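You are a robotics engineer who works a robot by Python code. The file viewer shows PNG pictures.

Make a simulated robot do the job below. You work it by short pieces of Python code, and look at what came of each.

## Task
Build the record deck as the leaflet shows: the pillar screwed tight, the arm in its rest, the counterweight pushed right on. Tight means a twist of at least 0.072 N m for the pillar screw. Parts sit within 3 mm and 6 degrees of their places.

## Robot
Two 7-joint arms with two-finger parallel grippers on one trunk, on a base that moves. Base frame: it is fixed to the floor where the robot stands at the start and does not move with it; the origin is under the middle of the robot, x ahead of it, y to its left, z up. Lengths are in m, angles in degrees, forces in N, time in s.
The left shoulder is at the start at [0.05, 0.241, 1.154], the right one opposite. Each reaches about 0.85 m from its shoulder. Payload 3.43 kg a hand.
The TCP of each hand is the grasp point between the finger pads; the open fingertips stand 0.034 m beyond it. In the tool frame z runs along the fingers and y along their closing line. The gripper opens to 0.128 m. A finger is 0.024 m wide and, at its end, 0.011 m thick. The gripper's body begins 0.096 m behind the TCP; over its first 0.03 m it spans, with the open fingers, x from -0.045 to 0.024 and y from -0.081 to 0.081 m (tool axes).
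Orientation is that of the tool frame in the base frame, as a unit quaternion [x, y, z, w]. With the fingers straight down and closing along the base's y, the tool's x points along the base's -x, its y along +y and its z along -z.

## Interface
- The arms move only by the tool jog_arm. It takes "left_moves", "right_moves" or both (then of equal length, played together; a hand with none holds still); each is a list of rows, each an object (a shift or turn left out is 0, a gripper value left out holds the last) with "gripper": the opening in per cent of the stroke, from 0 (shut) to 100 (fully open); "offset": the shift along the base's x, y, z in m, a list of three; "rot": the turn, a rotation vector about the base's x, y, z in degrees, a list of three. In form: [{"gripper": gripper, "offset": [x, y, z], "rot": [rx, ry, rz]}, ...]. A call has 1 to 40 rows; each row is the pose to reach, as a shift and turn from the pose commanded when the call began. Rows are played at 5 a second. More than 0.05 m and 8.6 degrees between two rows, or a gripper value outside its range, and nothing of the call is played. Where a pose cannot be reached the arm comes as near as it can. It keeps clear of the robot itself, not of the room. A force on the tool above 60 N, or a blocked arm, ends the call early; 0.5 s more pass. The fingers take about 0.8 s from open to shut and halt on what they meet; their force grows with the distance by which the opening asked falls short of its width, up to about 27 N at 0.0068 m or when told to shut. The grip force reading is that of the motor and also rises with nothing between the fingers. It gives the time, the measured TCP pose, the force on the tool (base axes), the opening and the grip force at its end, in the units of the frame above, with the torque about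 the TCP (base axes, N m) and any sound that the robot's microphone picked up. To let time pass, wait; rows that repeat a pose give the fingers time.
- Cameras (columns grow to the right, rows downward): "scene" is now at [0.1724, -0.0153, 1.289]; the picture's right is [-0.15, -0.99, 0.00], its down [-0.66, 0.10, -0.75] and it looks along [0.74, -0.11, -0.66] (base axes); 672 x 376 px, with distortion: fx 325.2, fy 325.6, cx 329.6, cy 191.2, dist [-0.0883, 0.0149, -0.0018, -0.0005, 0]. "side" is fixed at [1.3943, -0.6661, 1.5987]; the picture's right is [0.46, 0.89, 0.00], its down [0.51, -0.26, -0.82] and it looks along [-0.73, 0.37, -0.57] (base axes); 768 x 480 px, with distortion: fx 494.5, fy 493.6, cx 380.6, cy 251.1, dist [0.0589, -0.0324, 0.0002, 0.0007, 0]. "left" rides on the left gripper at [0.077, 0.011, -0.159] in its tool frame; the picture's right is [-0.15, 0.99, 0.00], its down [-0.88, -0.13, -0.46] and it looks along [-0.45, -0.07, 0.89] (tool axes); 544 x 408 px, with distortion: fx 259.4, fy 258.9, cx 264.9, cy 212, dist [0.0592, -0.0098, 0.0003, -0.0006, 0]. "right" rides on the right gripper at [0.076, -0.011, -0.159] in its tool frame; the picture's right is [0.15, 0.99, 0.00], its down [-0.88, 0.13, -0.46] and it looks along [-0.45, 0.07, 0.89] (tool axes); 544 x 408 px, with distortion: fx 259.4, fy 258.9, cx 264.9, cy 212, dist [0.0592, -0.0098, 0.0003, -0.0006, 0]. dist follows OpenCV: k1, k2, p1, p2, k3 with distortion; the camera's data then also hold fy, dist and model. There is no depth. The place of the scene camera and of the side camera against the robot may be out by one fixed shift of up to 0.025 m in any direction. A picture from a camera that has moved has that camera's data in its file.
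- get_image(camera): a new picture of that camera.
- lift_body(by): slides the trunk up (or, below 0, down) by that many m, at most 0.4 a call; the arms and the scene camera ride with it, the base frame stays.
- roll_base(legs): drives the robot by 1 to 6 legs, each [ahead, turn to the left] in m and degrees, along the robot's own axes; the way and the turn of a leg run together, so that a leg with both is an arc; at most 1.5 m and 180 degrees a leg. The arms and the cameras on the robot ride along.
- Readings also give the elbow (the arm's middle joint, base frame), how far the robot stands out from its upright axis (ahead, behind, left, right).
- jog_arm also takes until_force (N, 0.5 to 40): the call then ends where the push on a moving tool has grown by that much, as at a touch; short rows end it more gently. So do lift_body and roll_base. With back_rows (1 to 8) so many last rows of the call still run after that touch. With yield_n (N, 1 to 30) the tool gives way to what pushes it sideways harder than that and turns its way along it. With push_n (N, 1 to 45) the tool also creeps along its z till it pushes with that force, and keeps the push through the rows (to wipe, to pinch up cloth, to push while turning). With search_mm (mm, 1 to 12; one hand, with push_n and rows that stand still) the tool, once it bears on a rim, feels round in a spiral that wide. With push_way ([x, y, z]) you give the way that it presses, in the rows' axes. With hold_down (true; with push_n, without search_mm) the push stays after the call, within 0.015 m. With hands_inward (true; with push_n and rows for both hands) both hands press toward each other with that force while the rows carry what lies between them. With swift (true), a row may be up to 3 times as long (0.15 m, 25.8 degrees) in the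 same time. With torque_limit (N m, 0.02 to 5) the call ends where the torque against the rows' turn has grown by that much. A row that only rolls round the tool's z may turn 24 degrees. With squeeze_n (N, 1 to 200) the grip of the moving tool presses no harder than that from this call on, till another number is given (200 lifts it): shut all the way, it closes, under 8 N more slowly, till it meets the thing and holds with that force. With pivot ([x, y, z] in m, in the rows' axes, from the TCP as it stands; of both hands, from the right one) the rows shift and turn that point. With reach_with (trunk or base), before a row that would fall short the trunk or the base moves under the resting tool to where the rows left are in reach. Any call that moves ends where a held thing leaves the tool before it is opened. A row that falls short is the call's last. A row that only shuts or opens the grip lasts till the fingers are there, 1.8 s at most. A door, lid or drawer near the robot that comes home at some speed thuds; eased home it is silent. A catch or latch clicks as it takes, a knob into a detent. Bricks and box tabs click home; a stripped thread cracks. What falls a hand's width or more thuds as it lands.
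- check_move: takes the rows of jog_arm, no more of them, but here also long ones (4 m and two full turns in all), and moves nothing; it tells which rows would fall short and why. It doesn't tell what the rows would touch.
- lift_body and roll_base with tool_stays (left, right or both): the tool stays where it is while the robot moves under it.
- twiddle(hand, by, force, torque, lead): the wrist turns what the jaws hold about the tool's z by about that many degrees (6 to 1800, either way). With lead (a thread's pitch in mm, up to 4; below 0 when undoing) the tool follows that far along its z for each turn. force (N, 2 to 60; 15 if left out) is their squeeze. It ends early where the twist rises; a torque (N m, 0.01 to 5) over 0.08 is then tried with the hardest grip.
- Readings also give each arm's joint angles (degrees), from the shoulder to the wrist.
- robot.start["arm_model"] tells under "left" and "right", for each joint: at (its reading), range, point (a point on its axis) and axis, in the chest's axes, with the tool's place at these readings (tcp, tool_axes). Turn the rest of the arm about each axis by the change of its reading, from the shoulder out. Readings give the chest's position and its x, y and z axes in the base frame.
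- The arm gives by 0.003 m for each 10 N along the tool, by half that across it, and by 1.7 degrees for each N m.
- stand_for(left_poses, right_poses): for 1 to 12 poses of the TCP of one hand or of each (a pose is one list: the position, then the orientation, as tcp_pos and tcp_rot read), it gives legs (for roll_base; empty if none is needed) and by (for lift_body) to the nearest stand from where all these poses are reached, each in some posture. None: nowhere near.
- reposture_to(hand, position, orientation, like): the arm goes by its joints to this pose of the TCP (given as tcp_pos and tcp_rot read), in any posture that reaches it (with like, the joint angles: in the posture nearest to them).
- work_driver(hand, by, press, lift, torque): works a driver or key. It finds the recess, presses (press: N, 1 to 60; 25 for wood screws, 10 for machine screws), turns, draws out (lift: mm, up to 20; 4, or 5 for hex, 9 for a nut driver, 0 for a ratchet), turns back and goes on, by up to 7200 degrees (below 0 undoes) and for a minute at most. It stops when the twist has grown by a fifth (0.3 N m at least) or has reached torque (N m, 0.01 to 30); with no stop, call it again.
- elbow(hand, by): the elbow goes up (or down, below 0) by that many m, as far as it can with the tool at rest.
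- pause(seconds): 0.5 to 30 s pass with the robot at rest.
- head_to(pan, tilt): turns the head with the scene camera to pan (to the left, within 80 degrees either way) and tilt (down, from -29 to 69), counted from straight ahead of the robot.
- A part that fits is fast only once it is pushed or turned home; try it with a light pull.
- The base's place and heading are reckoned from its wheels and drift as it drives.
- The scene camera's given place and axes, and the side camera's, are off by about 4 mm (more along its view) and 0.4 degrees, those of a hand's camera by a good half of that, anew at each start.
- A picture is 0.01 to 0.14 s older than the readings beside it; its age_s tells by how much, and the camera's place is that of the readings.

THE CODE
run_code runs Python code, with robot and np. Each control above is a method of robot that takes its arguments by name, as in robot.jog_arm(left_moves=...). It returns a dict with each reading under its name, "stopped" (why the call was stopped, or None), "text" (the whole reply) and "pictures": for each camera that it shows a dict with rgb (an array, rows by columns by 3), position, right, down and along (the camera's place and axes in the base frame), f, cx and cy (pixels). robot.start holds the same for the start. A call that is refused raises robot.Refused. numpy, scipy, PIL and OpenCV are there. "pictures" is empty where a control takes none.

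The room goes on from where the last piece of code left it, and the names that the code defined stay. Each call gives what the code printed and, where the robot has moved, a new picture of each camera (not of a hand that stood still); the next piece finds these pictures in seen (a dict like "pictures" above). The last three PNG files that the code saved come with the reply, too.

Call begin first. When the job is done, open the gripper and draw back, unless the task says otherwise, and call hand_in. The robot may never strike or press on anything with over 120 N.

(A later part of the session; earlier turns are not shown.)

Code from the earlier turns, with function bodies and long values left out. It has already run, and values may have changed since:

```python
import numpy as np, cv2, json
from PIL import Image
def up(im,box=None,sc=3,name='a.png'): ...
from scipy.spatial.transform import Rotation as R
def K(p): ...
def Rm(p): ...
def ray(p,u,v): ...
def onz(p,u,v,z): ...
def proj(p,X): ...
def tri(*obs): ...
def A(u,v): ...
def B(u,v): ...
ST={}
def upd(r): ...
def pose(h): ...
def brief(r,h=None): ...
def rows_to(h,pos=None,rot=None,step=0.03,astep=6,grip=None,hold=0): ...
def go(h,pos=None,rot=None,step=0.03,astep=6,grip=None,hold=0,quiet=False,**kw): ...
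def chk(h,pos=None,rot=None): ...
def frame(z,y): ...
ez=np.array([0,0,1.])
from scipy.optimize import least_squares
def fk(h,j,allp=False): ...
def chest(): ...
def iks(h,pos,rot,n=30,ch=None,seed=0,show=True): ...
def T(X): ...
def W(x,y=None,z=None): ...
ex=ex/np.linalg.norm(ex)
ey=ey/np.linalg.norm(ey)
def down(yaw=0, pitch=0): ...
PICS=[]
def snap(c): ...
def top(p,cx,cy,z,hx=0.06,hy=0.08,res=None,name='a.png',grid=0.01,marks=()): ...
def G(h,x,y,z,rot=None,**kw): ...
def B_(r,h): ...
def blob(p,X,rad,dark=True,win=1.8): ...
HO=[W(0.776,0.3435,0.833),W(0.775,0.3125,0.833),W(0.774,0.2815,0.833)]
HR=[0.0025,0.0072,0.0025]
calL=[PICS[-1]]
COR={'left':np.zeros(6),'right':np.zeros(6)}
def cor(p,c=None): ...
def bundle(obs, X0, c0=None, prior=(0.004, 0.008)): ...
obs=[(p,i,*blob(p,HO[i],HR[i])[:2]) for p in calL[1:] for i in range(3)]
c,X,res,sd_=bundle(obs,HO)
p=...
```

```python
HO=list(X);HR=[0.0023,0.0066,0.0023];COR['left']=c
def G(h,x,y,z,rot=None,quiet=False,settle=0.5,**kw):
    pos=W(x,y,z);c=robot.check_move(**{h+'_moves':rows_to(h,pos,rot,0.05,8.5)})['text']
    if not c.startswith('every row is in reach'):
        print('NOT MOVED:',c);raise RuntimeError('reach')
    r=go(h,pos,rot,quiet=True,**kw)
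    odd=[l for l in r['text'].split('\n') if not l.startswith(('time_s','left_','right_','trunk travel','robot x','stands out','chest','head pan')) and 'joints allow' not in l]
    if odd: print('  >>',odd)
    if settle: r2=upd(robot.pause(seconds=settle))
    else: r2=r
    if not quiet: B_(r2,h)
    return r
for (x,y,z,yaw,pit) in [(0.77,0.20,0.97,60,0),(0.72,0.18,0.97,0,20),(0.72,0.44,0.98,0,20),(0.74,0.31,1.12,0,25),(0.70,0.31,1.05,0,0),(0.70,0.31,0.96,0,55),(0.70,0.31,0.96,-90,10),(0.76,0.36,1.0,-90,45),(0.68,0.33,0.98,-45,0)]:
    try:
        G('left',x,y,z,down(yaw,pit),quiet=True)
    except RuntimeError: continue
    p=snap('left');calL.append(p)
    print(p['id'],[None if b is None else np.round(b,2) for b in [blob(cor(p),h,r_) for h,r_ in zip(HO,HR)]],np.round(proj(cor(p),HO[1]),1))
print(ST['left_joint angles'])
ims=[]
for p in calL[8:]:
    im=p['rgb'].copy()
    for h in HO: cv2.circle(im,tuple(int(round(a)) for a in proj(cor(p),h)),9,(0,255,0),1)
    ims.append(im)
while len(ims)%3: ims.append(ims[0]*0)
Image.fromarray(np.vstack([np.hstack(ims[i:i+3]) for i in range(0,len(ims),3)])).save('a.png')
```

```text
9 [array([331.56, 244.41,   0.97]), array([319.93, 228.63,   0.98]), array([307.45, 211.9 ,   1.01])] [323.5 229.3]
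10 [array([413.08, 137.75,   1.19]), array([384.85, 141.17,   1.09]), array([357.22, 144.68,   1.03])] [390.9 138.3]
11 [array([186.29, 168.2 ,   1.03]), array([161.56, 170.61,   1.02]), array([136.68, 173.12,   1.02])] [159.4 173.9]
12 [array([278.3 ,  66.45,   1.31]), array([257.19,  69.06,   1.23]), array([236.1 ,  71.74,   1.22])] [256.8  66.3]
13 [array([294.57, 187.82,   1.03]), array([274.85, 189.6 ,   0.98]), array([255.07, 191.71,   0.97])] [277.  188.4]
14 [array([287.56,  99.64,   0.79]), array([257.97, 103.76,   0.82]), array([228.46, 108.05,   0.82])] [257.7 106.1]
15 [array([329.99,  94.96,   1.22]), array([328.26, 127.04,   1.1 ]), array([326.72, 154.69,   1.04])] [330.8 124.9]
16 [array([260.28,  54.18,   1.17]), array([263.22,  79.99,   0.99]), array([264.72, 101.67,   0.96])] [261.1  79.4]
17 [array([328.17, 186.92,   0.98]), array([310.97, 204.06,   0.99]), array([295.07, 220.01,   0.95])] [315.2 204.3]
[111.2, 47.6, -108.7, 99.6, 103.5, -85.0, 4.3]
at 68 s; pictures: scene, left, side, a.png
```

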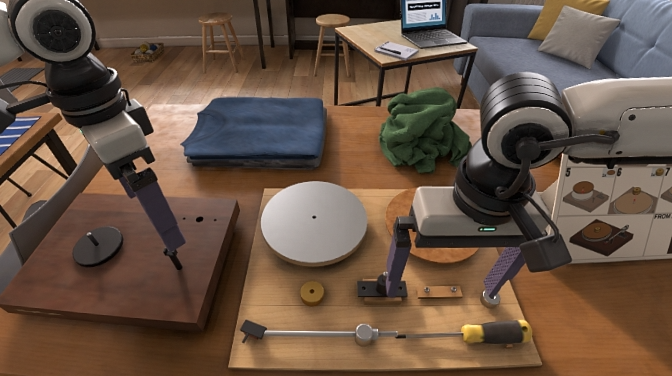

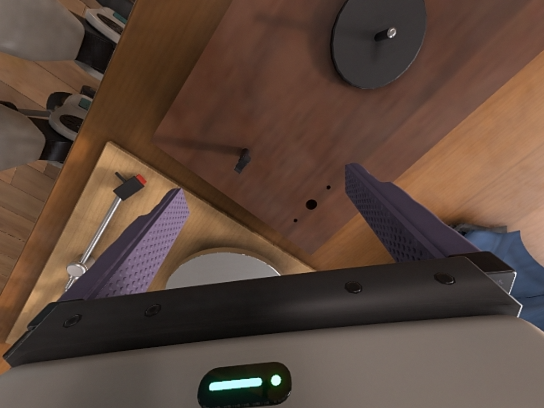

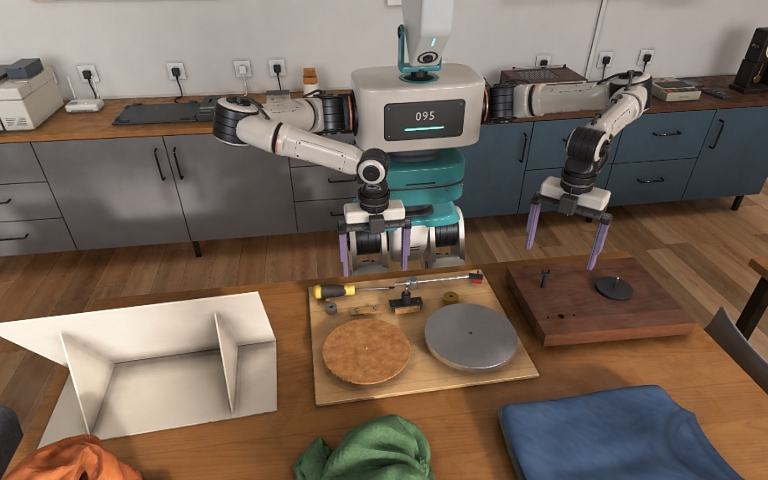

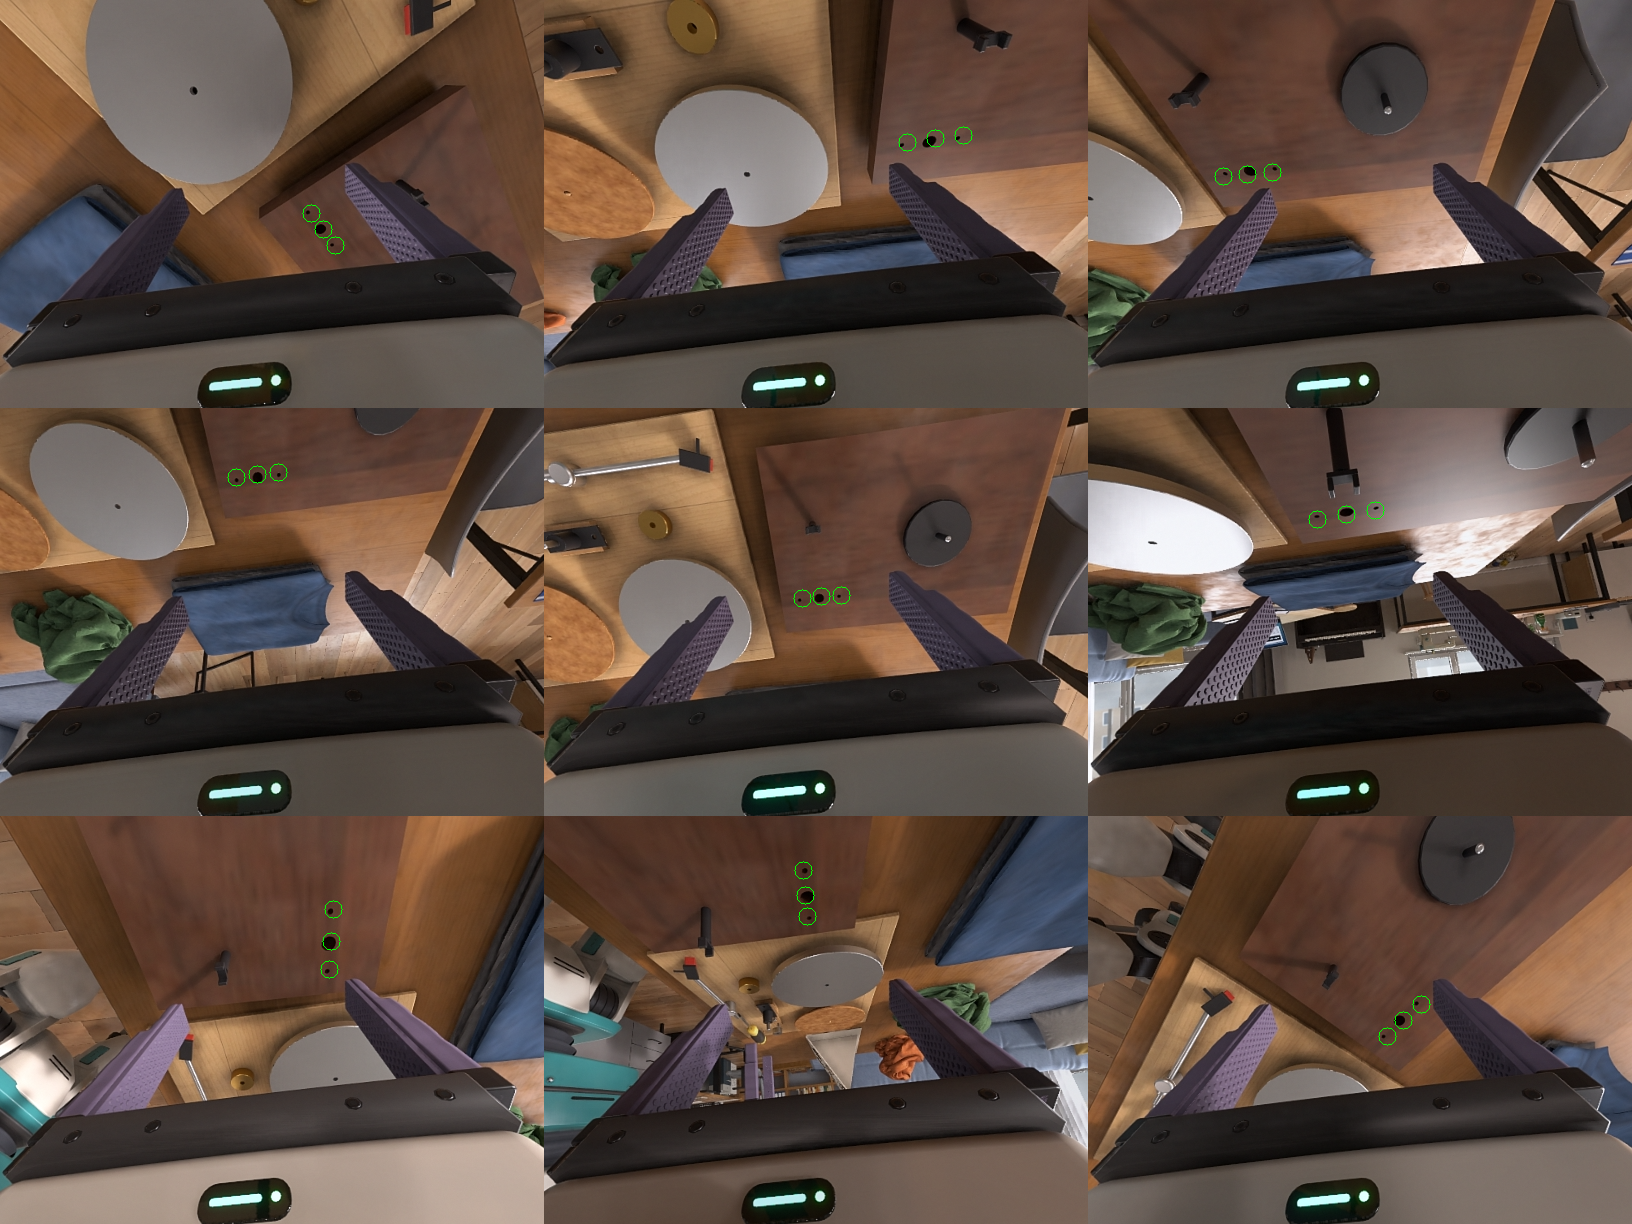

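```python
obs=[(p,i,*blob(cor(p),HO[i],HR[i])[:2]) for p in calL[1:] for i in range(3)]
c,X,res,sd_=bundle(obs,HO)
print(c[:3]*1000,np.degrees(c[3:]),[T(x) for x in X]);print(np.round(res,2).reshape(-1,6));print(sd_*1000)
print(ST['robot x, y, heading'],ST['chest position'],ST['chest axes'])
```

```text
[ 1.6169 -1.4214 -2.706 ] [ 0.1382  0.0649 -0.1927] [array([0.7706, 0.345 , 0.8454]), array([0.7693, 0.3151, 0.8452]), array([0.7678, 0.2853, 0.8455])]
[[ 0.09 -0.47  0.07 -0.28 -0.14 -0.29]
 [ 0.43  0.15  0.28  0.3  -0.05  0.29]
 [ 0.28  0.23  0.32  0.13  0.23  0.05]
 [ 0.14  0.71  0.04  0.51  0.03  0.57]
 [ 0.97 -0.88  0.99 -0.9   1.03 -0.89]
 [-0.1  -0.52 -0.25 -0.5  -0.19 -0.57]
 [-0.66 -0.24 -0.7  -0.07 -0.74 -0.1 ]
 [-0.49  0.04 -0.6   0.04 -0.43  0.13]
 [-0.05 -0.06 -0.17 -0.14 -0.08 -0.24]
 [-0.28  0.23 -0.12  0.23 -0.13  0.32]
 [ 0.26  0.08  0.24  0.07  0.28 -0.01]
 [ 0.3  -0.69  0.27 -0.59  0.44 -0.79]
 [ 0.18  0.89  0.06  0.82  0.06  0.92]
 [-0.35  0.77 -0.38  0.55 -0.3   0.6 ]
 [-0.92 -0.73 -1.35 -0.38 -0.92 -0.69]
 [ 0.9   0.55  0.93  0.38  0.81  0.46]]
[0.2806 0.2787 0.2227 0.9517 0.9542 0.7151 0.1003 0.0971 0.238  0.098
 0.0965 0.2455 0.0995 0.103  0.251 ]
[0.2319, 0.0164, -17.5] [0.2295, 0.0162, 1.1635] [[0.9524, -0.3048, 0.0], [0.3048, 0.9524, 0.0], [0.0, 0.0, 1.0]]
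at 68 s; pictures: none, as the robot has not moved
```

```python
COR['left']=c;HO=list(X)
G('left',0.62,0.40,1.08,down(0),quiet=True)
calR=[]
def crop(p,Xc,half=60,sc=8,flip=True,marks=()):
    u,v=proj(cor(p) if p.get('cam') in COR else p,Xc);u=int(round(u));v=int(round(v))
    hw,hh=(half if isinstance(half,tuple) else (half,half))
    im=cv2.copyMakeBorder(p['rgb'],300,300,300,300,cv2.BORDER_CONSTANT)[v+300-hh:v+300+hh,u+300-hw:u+300+hw]
    im=cv2.resize(im,None,fx=sc,fy=sc,interpolation=cv2.INTER_CUBIC)
    for m in marks:
        a,b=proj(cor(p) if p.get('cam') in COR else p,m)
        cv2.drawMarker(im,(int(round((a-(u-hw)+0.5)*sc-0.5)),int(round((b-(v-hh)+0.5)*sc-0.5))),(255,0,0),0,10,1)
    if flip: im=im[::-1,::-1].copy()
    p['lastcrop']=(u-hw,v-hh,sc,flip,im.shape[1],im.shape[0])
    return im
def uncrop(p,x,y):
    u0,v0,sc,flip,w,h=p['lastcrop']
    if flip:x=w-1-x;y=h-1-y
    return u0+(x+0.5)/sc-0.5,v0+(y+0.5)/sc-0.5
def save(im,name='a.png'): Image.fromarray(im).save(name)
G('right',0.58,-0.04,0.90,down(0,50))
p=snap('right');calR.append(p);up(p['rgb'][::-1,::-1].copy(),(0,140,544,408),3,'a.png')
G('right',0.60,-0.10,0.885,down(0,25))
p=snap('right');calR.append(p);up(p['rgb'][::-1,::-1].copy(),(0,140,544,408),3,'b.png')
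```

```text
NOT MOVED: right hand would fall short: row 5, 6 (row 5: joint 4 at its end (1 is at the shoulder); short by 0.009 m and 8.0 degrees; the last pose is in reach with the trunk moved by 0.05 m; with reach_with the robot looks for a place from which the rows are in reach)
Traceback (most recent call last):
  File "code16", line 21, in <module>
    G('right',0.58,-0.04,0.90,down(0,50))
    ~^^^^^^^^^^^^^^^^^^^^^^^^^^^^^^^^^^^^
  File "code14", line 7, in G
    print('NOT MOVED:',c);raise RuntimeError('reach')
                          ^^^^^^^^^^^^^^^^^^^^^^^^^^^
RuntimeError: reach
at 70 s; pictures: scene, left, side
```

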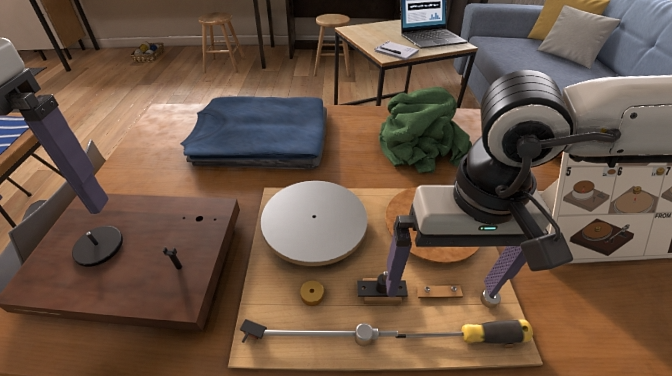

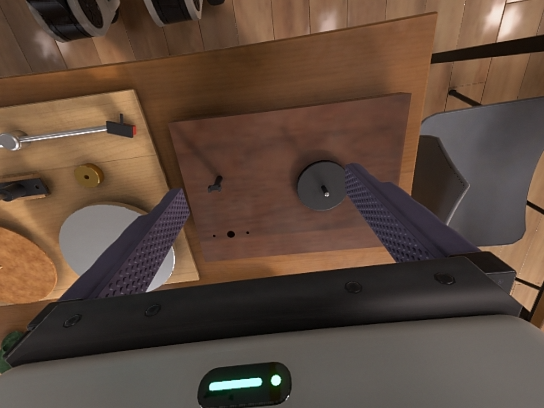

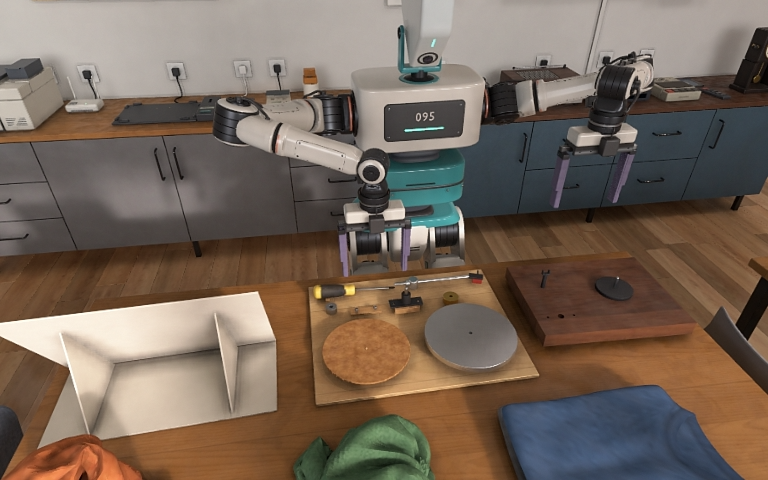

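```python
r=upd(robot.lift_body(by=0.04));print(ST['trunk travel left (down, up)'])
G('right',0.585,-0.05,0.91,down(0,48))
p=snap('right');calR.append(p);up(p['rgb'][::-1,::-1].copy(),(0,140,544,408),3,'a.png')
G('right',0.61,-0.10,0.895,down(0,25))
p=snap('right');calR.append(p);up(p['rgb'][::-1,::-1].copy(),(0,140,544,408),3,'b.png')
```

```text
[-0.373, 0.028]
NOT MOVED: right hand would fall short: row 6 (row 6: joint 4 at its end (1 is at the shoulder); short by 0.011 m and 8.0 degrees; the last pose is in reach with the trunk moved by -0.3 m; with reach_with the robot looks for a place from which the rows are in reach)
Traceback (most recent call last):
  File "code17", line 3, in <module>
    G('right',0.585,-0.05,0.91,down(0,48))
    ~^^^^^^^^^^^^^^^^^^^^^^^^^^^^^^^^^^^^^
  File "code14", line 7, in G
    print('NOT MOVED:',c);raise RuntimeError('reach')
                          ^^^^^^^^^^^^^^^^^^^^^^^^^^^
RuntimeError: reach
at 72 s; pictures: scene, right, left, side
```

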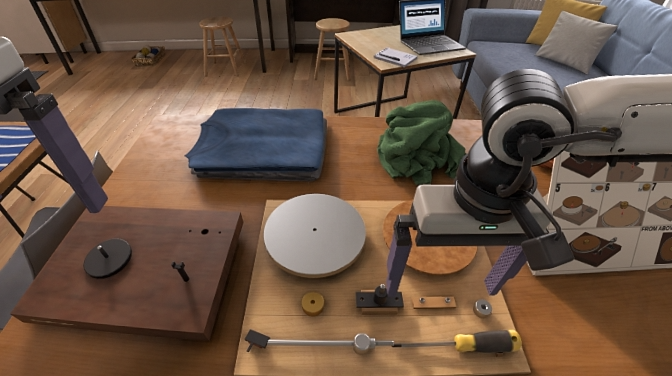

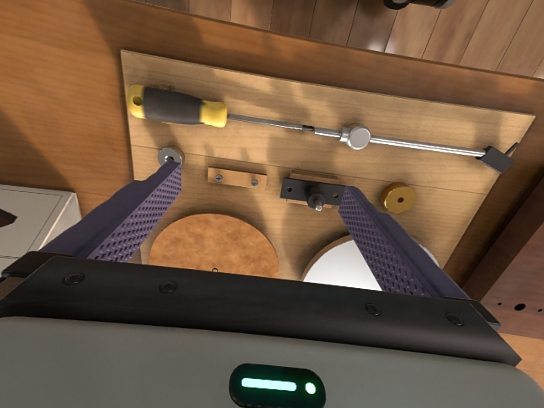

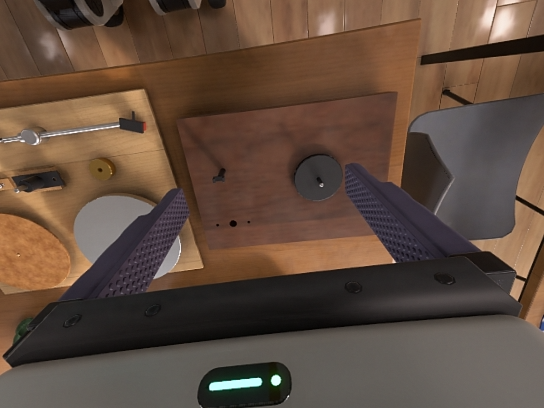

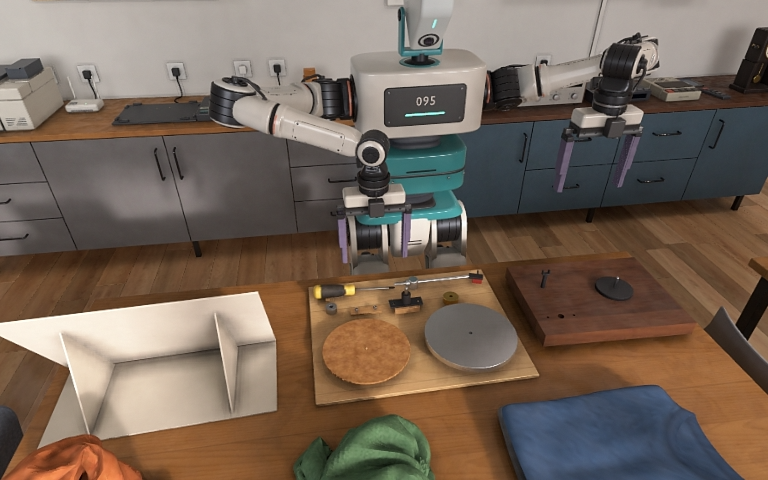

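```python
G('right',0.62,-0.10,0.90,down(0,25))
p=snap('right');calR.append(p);up(p['rgb'][::-1,::-1].copy(),(0,140,544,408),3,'a.png')
G('right',0.62,-0.08,0.915,down(50,48))
p=snap('right');calR.append(p);up(p['rgb'][::-1,::-1].copy(),(0,140,544,408),3,'b.png')
G('right',0.66,-0.02,0.93,down(10,52))
p=snap('right');calR.append(p);up(p['rgb'][::-1,::-1].copy(),(0,140,544,408),3,'c.png')
```

```text
right t 73.5 T [ 0.6206 -0.1011  0.9024] z [ 0.4208  0.0027 -0.9072] y [-0.0097  1.     -0.0016] F [-0.   0.1 -0.1] Tq [-0.03  0.02  0.  ] w 0.1278 gf 0.1
right t 76.3 T [ 0.6191 -0.08    0.9137] z [ 0.4791  0.5712 -0.6664] y [-0.7648  0.6443  0.0024] F [-0.6  0.3 -0.3] Tq [ 0.01 -0.01 -0.02] w 0.1278 gf 0.1
NOT MOVED: right hand would fall short: row 4, 5 (row 4: joint 5 at its end (1 is at the shoulder); short by 0.014 m and 7.0 degrees; another posture of the arm reaches the last pose; with reach_with the robot looks for a place from which the rows are in reach)
Traceback (most recent call last):
  File "code18", line 6, in <module>
    G('right',0.66,-0.02,0.93,down(10,52))
    ~^^^^^^^^^^^^^^^^^^^^^^^^^^^^^^^^^^^^^
  File "code14", line 7, in G
    print('NOT MOVED:',c);raise RuntimeError('reach')
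                          ^^^^^^^^^^^^^^^^^^^^^^^^^^^
RuntimeError: reach
at 76 s; pictures: scene, right, side, a.png, b.png
```

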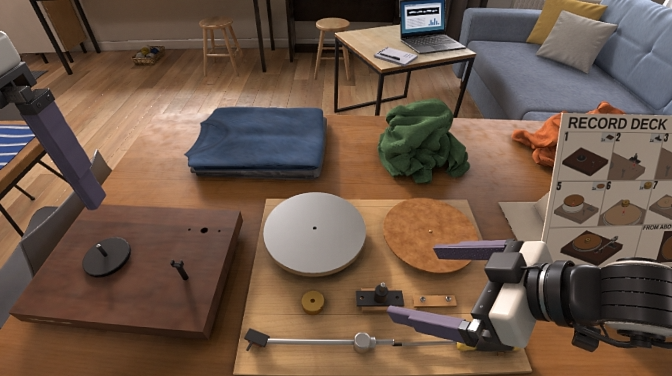

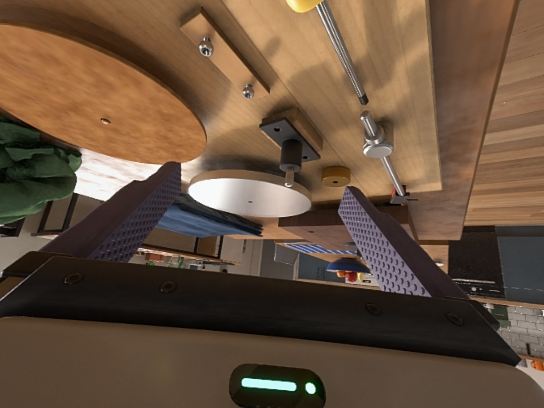

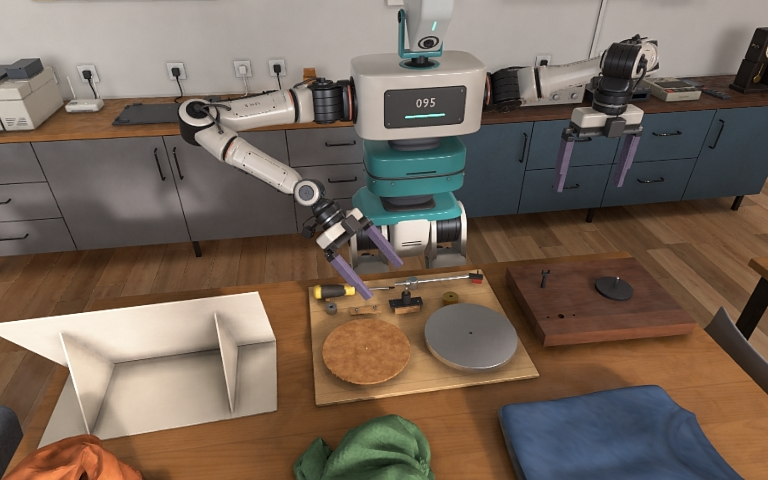

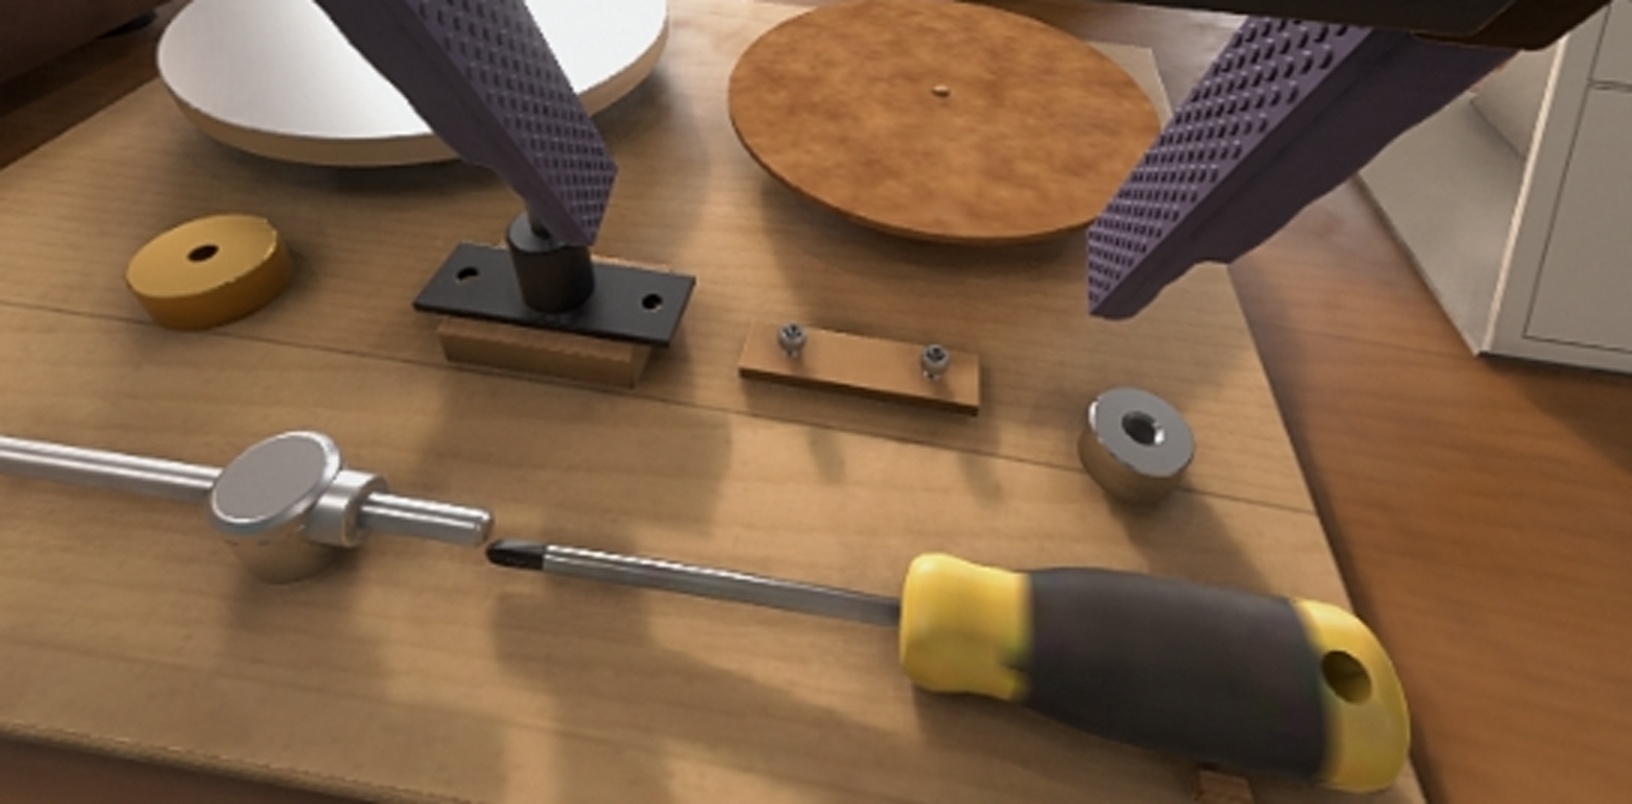

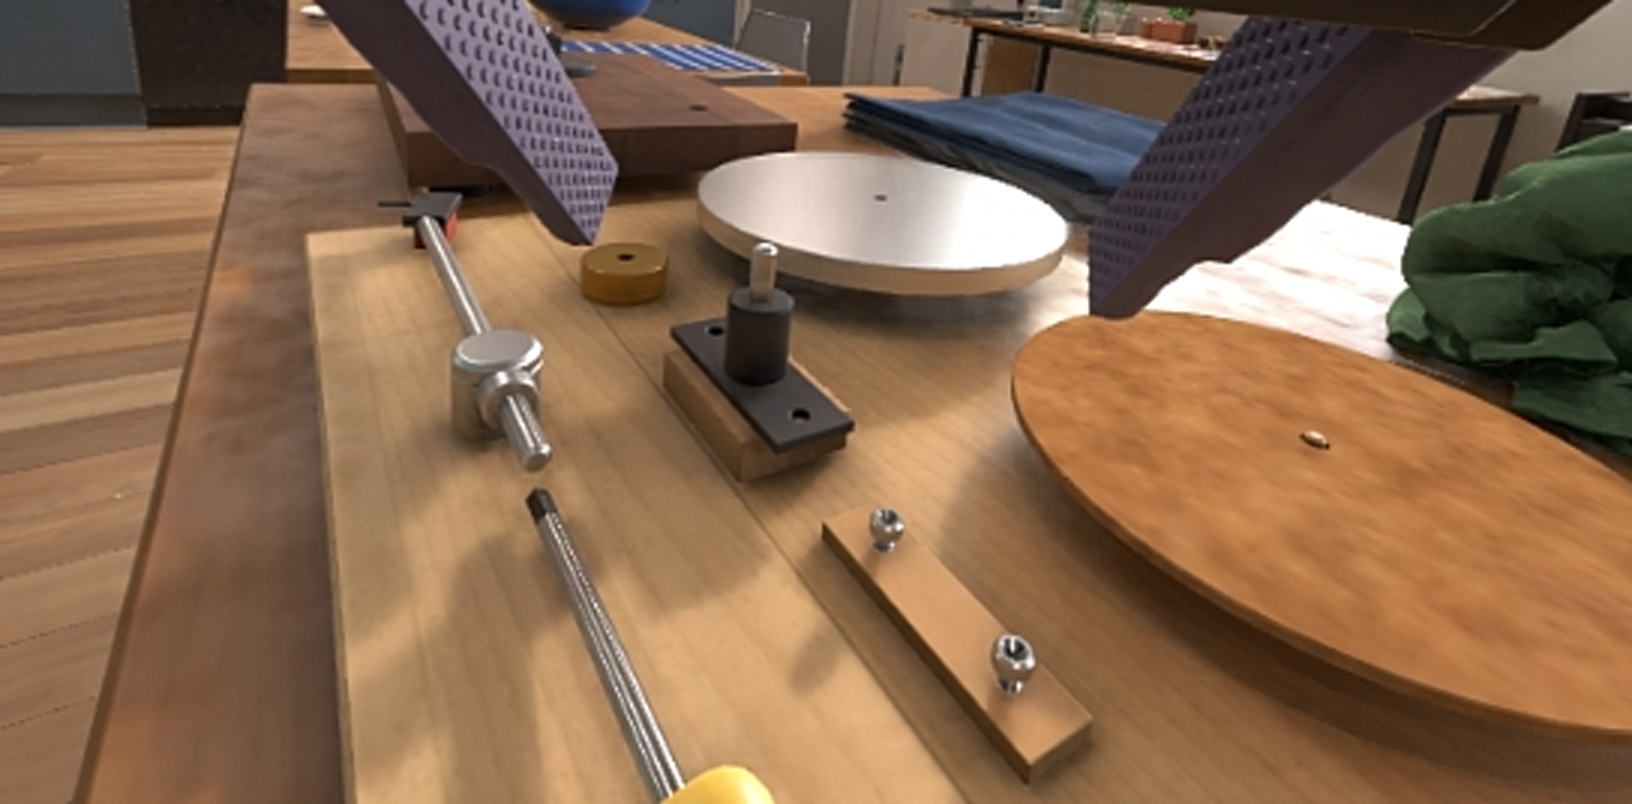

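```python
for (x,y,z,yaw,pit) in [(0.66,0.0,0.97,40,25),(0.70,0.08,0.94,30,15),(0.68,0.10,0.94,80,10),(0.66,0.08,0.97,0,0),(0.66,0.04,0.95,-40,0),(0.68,0.0,1.08,0,15),(0.64,0.02,0.92,0,0),(0.63,-0.10,0.90,0,0),(0.63,-0.10,0.92,60,0)]:
    try:
        G('right',x,y,z,down(yaw,pit),quiet=True)
    except RuntimeError: continue
    p=snap('right');calR.append(p)
print(ST['right_joint angles'])
# first guesses from the left pictures
PH=tri((cor(PICS[9]),193,90.5),(cor(PICS[10]),203,174),(cor(PICS[12]),117.5,98.5));print(T(PH[0]),PH[1])
BH=tri((cor(PICS[10]),148,27),(cor(PICS[13]),108.5,116.5),(cor(PICS[15]),242.5,266));print(T(BH[0]),BH[1])
PTS=[PH[0],BH[0]]
ims=[]
for p in calR:
    im=p['rgb'].copy()
    for h in PTS: cv2.circle(im,tuple(int(round(a)) for a in proj(cor(p),h)),9,(0,255,0),1)
    cv2.putText(im,str(p['id']),(10,390),0,1,(255,0,0),2)
    ims.append(im)
while len(ims)%3: ims.append(ims[0]*0)
Image.fromarray(np.vstack([np.hstack(ims[i:i+3]) for i in range(0,len(ims),3)])).save('a.png')
```

```text
NOT MOVED: right hand would fall short: row 5, 6 (row 5: joint 7 at its end (1 is at the shoulder); short by 0.002 m and 5.0 degrees; another posture of the arm reaches the last pose; with reach_with the robot looks for a place from which the rows are in reach)
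[108.6, 41.4, -121.2, 113.6, -86.0, 68.3, -171.8]
[0.7803 0.1031 0.8413] [0.0004, 0.0006, 0.0005]
[0.6375 0.1015 0.823 ] [0.0009, 0.0008, 0.0003]
at 94 s; pictures: scene, right, side, a.png
```

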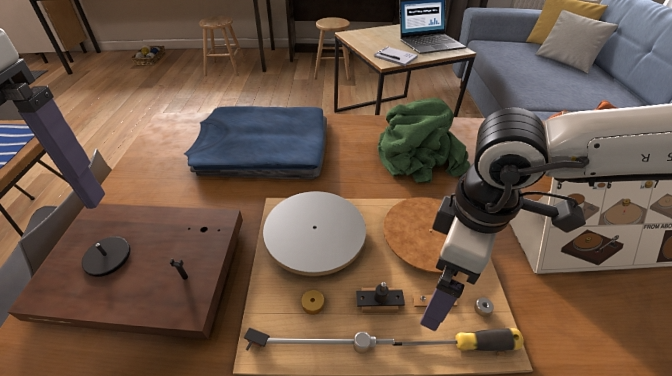

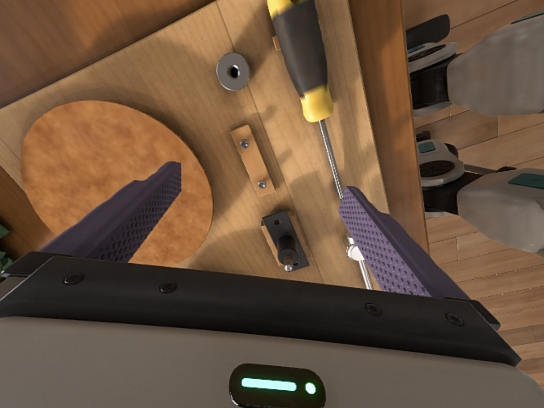

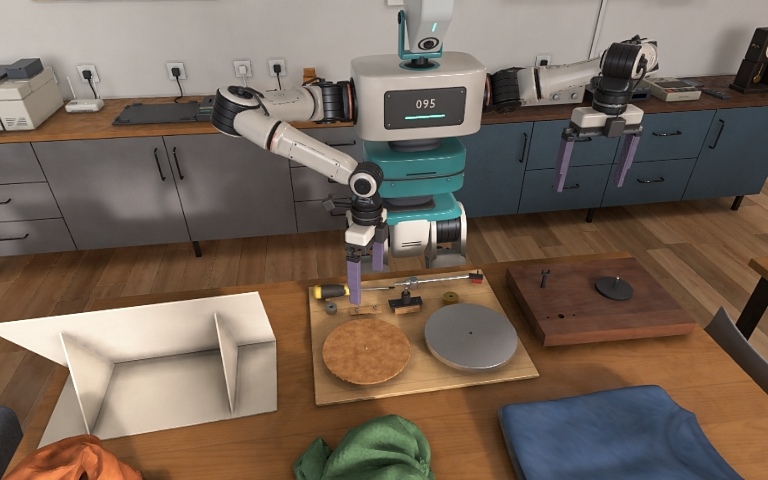

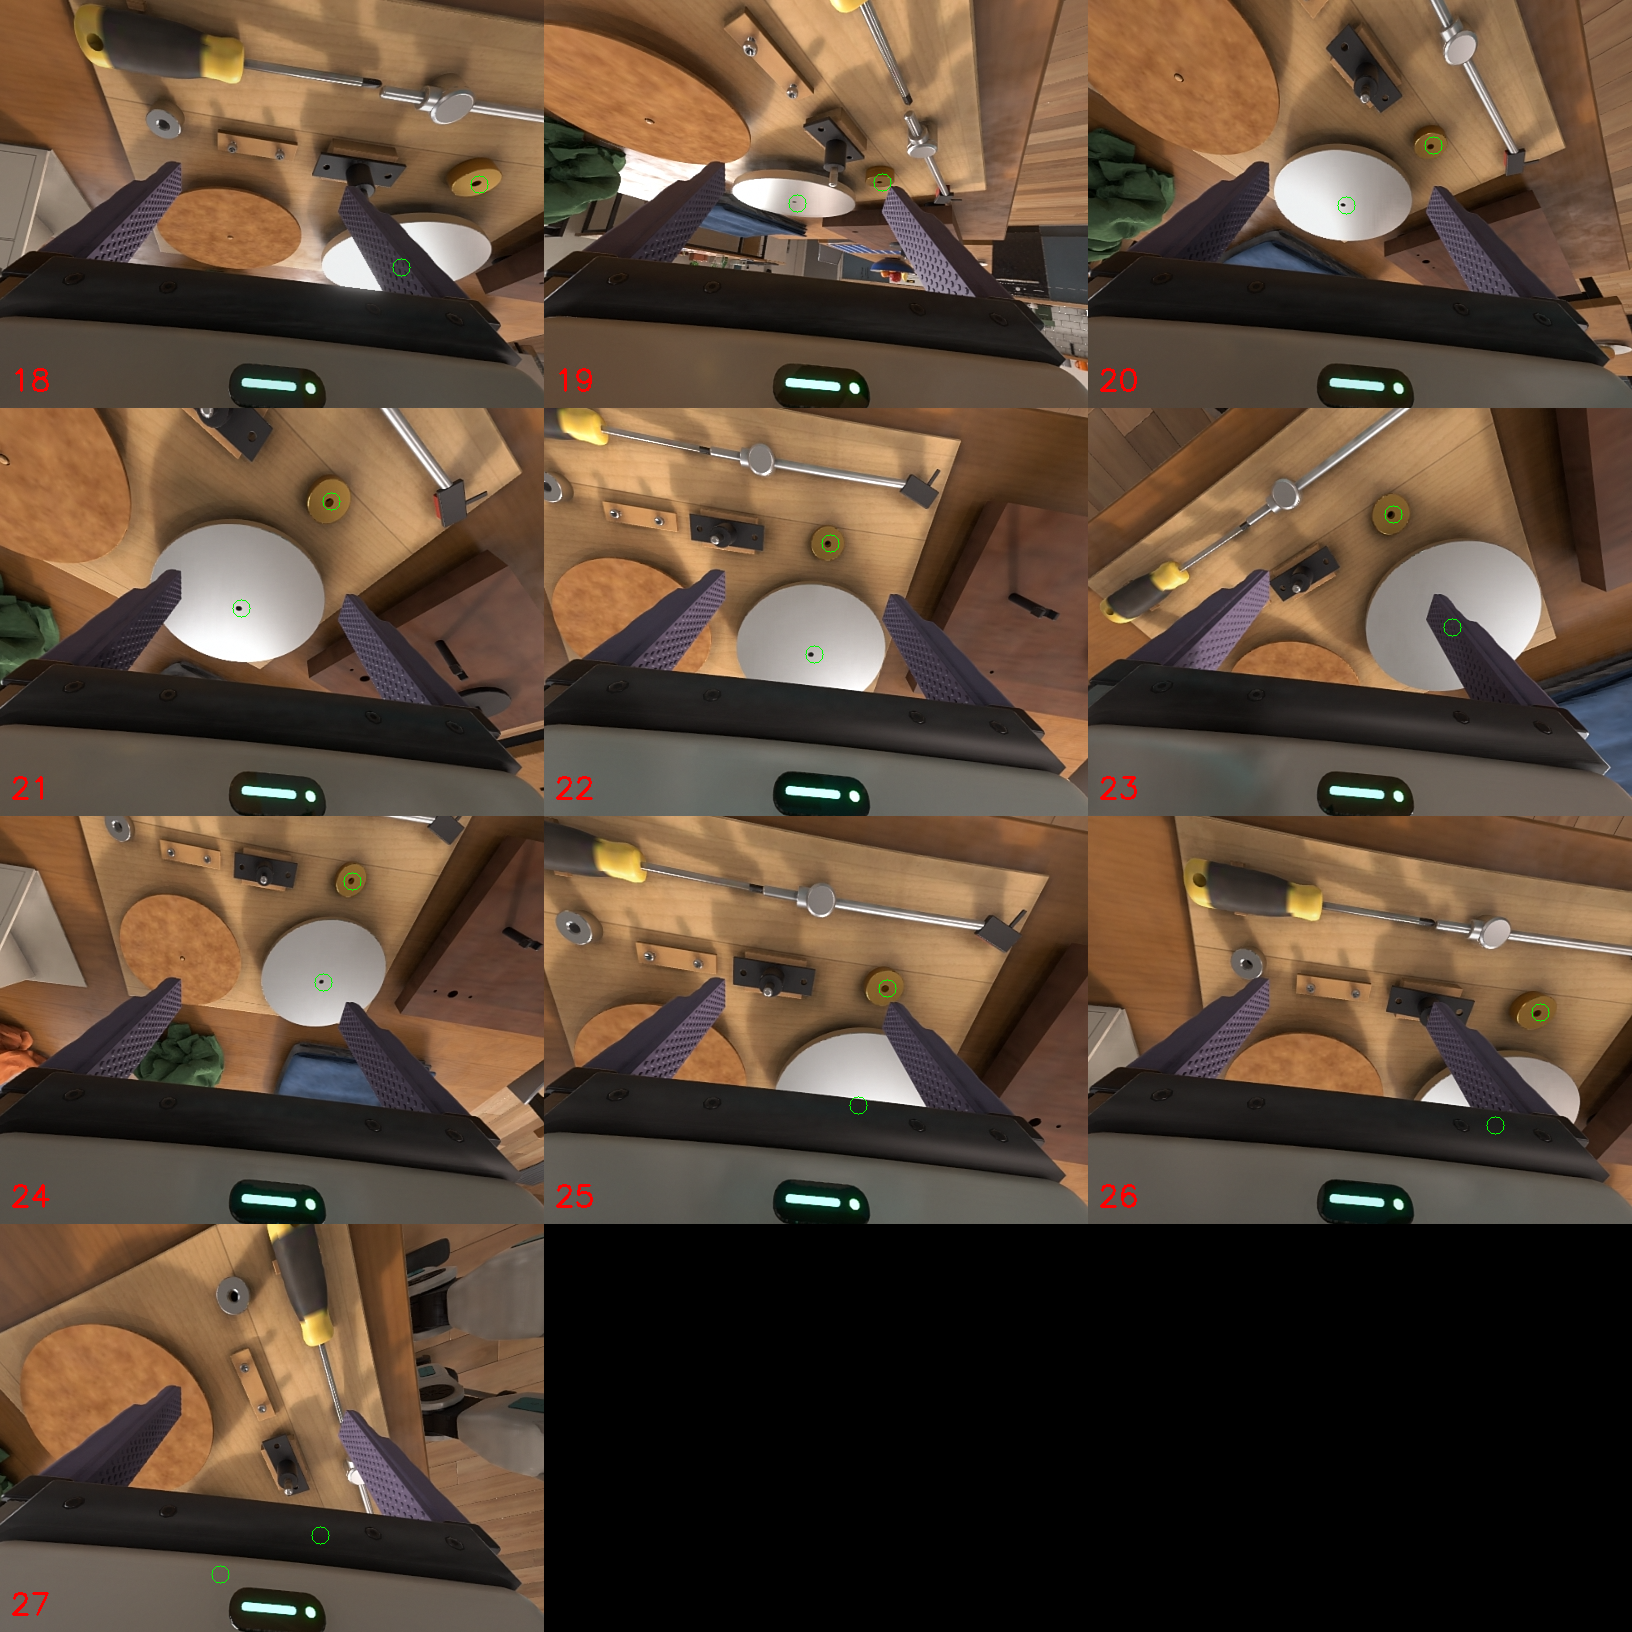

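```python
vis={0:[19,20,21,22,24],1:[18,19,20,21,22,23,24,25,26],2:[20,21,24]}
P3=[PH[0],BH[0],HO[1]];R3=[0.004,0.004,0.0066]
obsR=[]
for i in vis:
    for k in vis[i]:
        b=blob(cor(PICS[k]),P3[i],R3[i],win=1.5);obsR.append((PICS[k],i,b[0],b[1]))
c,X,res,sd_=bundle(obsR,P3,prior=(0.003,0.005))
print(c[:3]*1000,np.degrees(c[3:]),[T(x) for x in X]);print(np.round(res,2).T);print(sd_*1000)
for i,ks in ((0,[9,10,12,14,15,16]),(1,[10,13,15,16])):
    o=[(cor(PICS[k]),*blob(cor(PICS[k]),P3[i],R3[i],win=1.5)[:2]) for k in ks];Xl,e=tri(*o);print(T(Xl),e)
```

```text
[ 2.7351 -5.6386  6.2849] [ 0.5626 -0.3973  0.1547] [array([0.7801, 0.1046, 0.8363]), array([0.639 , 0.1045, 0.814 ]), array([0.769 , 0.3191, 0.8387])]
[[ 0.16  0.28 -0.57  0.45 -0.26  0.14  0.86 -0.37 -0.75  1.33  1.58 -0.12
  -0.38 -1.92  0.74 -0.55  0.05]
 [-0.06  0.08  0.1   0.21 -0.49 -1.37  4.7  -2.28 -0.84  0.75 -1.01 -0.83
   1.29  0.48 -0.04  0.02  0.12]]
[0.6083 0.6047 0.7168 1.7976 1.8712 1.3261 0.4977 0.458  0.8049 0.2277
 0.3451 0.6547 1.5161 1.5741 1.7544]
[0.7804 0.1022 0.842 ] [0.0014, 0.0015, 0.0007, 0.0032, 0.0074, 0.0022]
[0.6403 0.0934 0.8094] [0.0036, 0.0019, 0.0059, 0.0043]
at 94 s; pictures: none, as the robot has not moved
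```

```python
from scipy import ndimage as ndi
def blob2(p,X,rad,ch=0,search=4,dark=True):
    uv=proj(p,X);dist=(X-p['position'])@p['along'];rp=rad*p['f']/dist
    g=p['rgb'][...,ch].astype(float)
    if not dark:g=255-g
    gs=ndi.gaussian_filter(g,max(0.7,rp*0.4))
    u0,v0=int(round(uv[0])),int(round(uv[1]));sw=search
    sub=gs[v0-sw:v0+sw+1,u0-sw:u0+sw+1];a,b=np.unravel_index(sub.argmin(),sub.shape);v0+=a-sw;u0+=b-sw
    w=int(np.ceil(rp*1.6+2));sub=g[v0-w:v0+w+1,u0-w:u0+w+1];yy,xx=np.mgrid[-w:w+1,-w:w+1]
    bg=np.median(sub[(np.hypot(xx,yy)>w-1)&(np.hypot(xx,yy)<w+0.5)]);mn=sub[w-1:w+2,w-1:w+2].min()
    wt=(bg-sub)/(bg-mn);lab,_=ndi.label(wt>0.5);m=ndi.binary_dilation(lab==lab[w,w]);wt=np.clip((wt-0.25)/0.45,0,1)*m
    return (wt*xx).sum()/wt.sum()+u0,(wt*yy).sum()/wt.sum()+v0
def tile(items,half=12,sc=8,ncol=8):
    ims=[]
    for p,u,v in items:
        u0,v0=int(round(u)),int(round(v))
        im=cv2.copyMakeBorder(p['rgb'],100,100,100,100,cv2.BORDER_CONSTANT)[v0+100-half:v0+100+half,u0+100-half:u0+100+half]
        im=cv2.resize(im,None,fx=sc,fy=sc,interpolation=cv2.INTER_CUBIC)
        cv2.drawMarker(im,(int(round((u-u0+half+0.5)*sc-0.5)),int(round((v-v0+half+0.5)*sc-0.5))),(0,255,0),0,10,1)
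        cv2.putText(im,str(p['id']),(3,15),0,0.5,(255,0,0),1);ims.append(im)
    while len(ims)%ncol: ims.append(ims[0]*0)
    return np.vstack([np.hstack(ims[i:i+ncol]) for i in range(0,len(ims),ncol)])
obsR=[(PICS[k],i,*blob2(cor(PICS[k]),P3[i],R3[i])) for i in vis for k in vis[i]]
c,X,res,sd_=bundle(obsR,P3,prior=(0.003,0.005))
print(c[:3]*1000,np.degrees(c[3:]),[T(x) for x in X]);print(np.round(res,2).T);print(sd_*1000)
it=[(p,u,v) for p,i,u,v in obsR]
for i,ks in ((0,[9,10,12,14,16]),(1,[10,13,15,16])):
    o=[(cor(PICS[k]),*blob2(cor(PICS[k]),P3[i],R3[i])) for k in ks];Xl,e=tri(*o);print(T(Xl),e);it+=o
save(tile(it))
```

```text
[ 2.9788 -2.6645  1.298 ] [ 0.2998 -0.2237  0.0164] [array([0.7812, 0.1043, 0.8374]), array([0.6372, 0.103 , 0.8214]), array([0.7688, 0.3192, 0.8418])]
[[ 0.23  0.24 -0.45  0.71 -0.72  0.18  0.19  0.28 -0.37  0.87 -0.01 -0.66
  -0.29 -0.22  0.55 -0.1  -0.16]
 [ 0.09  0.08 -0.03 -0.21  0.15  0.73 -0.13 -0.38 -0.31  0.15 -0.77  0.06
   0.61 -0.17 -0.13 -0.05  0.35]]
[0.6052 0.6013 0.717  1.7958 1.8617 1.3255 0.5024 0.4604 0.8148 0.2271
 0.343  0.6545 1.5182 1.5743 1.7682]
[0.7809 0.1024 0.8395] [0.0012, 0.0002, 0.0008, 0.001, 0.0014]
[0.6387 0.1004 0.823 ] [0.002, 0.0006, 0.0015, 0.0036]
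at 94 s; pictures: a.png
```

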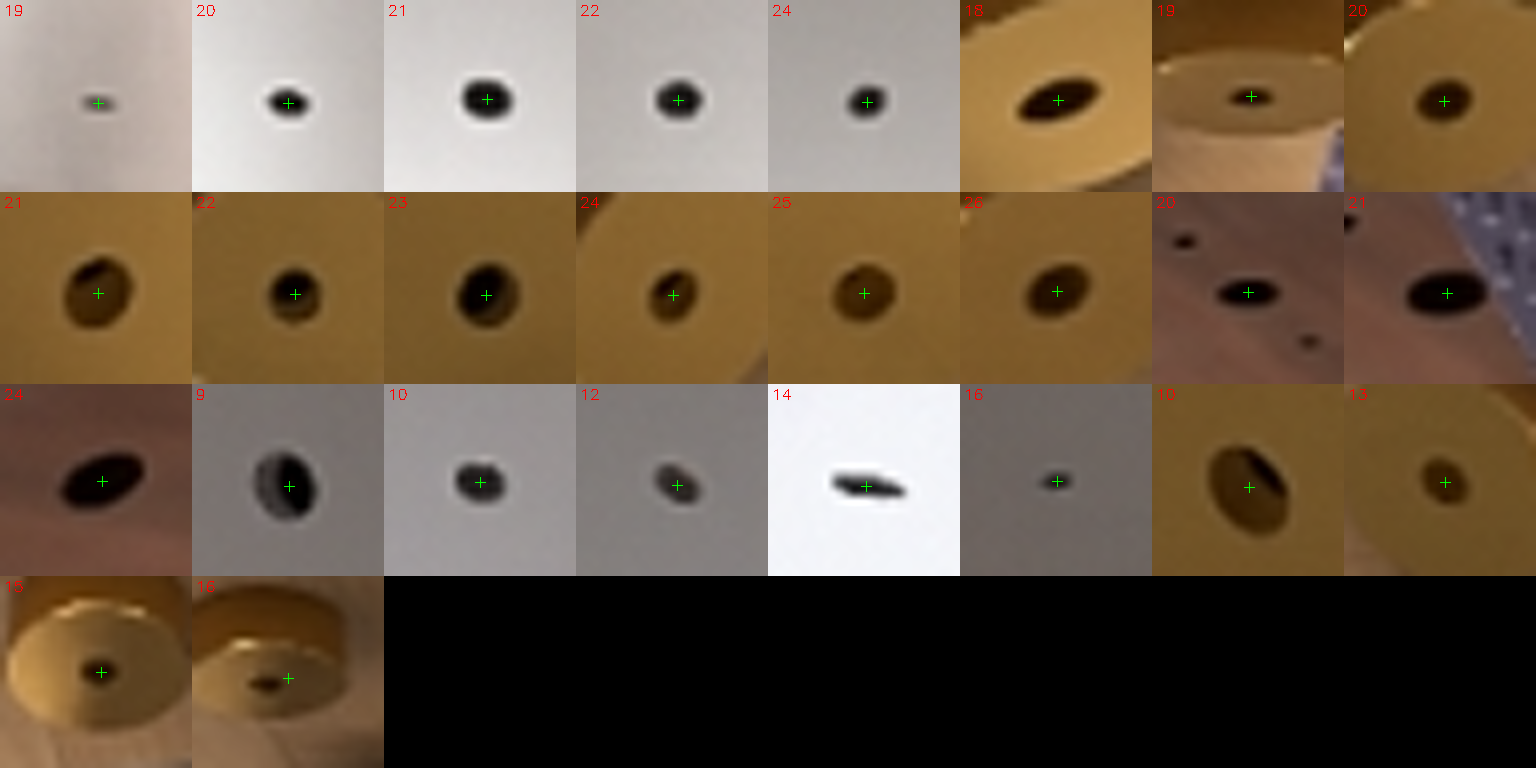

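```python
COR['right']=c
PIL0=W(0.638,-0.008,0.835)
ims=[crop(PICS[k],PIL0,50,5,flip=False) for k in (18,19,20,22,25,27)]
LC={k:PICS[k]['lastcrop'] for k in (18,19,20,22,25,27)};print(LC)
save(np.vstack([np.hstack(ims[:3]),np.hstack(ims[3:])]),'a.png')
CT={}
def toolcam(p):
    # camera pose in the tool frame (corrected)
    h=p['cam'];q=cor(p);return q
def tp_of(p):
    # TCP pose from the picture's own camera data
    h=p['cam'];M=Rm(p);Rt=M.T@CT[h][1];return np.array(p['position'])-Rt@CT[h][0],R.from_matrix(Rt)
for h,ks in(('left',range(9,18)),('right',range(18,28))):
    t=np.mean([PICS[k]['tq'].inv().apply(PICS[k]['position']-PICS[k]['tp']) for k in ks],0)
    Ms=R.from_matrix([Rm(PICS[k])@PICS[k]['tq'].as_matrix() for k in ks]).mean().as_matrix()
    CT[h]=(t,Ms);print(h,t,Ms)
def TP(p,X):
    a,b=tp_of(p);return a+b.apply(X)
ims=[]
for k in(13,25):
    p=PICS[k]
    for sg in(-1,1):
        ims.append(crop(p,TP(p,[0,sg*0.064,0.025]),40,8,flip=False,marks=[TP(p,[x,sg*y,0.034]) for x in(-0.012,0.012) for y in (0.064,)]))
save(np.vstack([np.hstack(ims[:2]),np.hstack(ims[2:])]),'b.png')
```

```text
{18: (314, 128, 5, False, 500, 500), 19: (245, 105, 5, False, 500, 500), 20: (233, 29, 5, False, 500, 500), 22: (133, 73, 5, False, 500, 500), 25: (181, 112, 5, False, 500, 500), 27: (239, 203, 5, False, 500, 500)}
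left [ 0.0769  0.0117 -0.1588] [[-0.1473  0.9891  0.0003]
 [-0.8806 -0.131  -0.4554]
 [-0.4504 -0.0673  0.8903]]
right [ 0.076  -0.0111 -0.1593] [[ 0.1464  0.9892 -0.    ]
 [-0.8805  0.1303 -0.4558]
 [-0.4509  0.0668  0.8901]]
at 94 s; pictures: a.png, b.png
```

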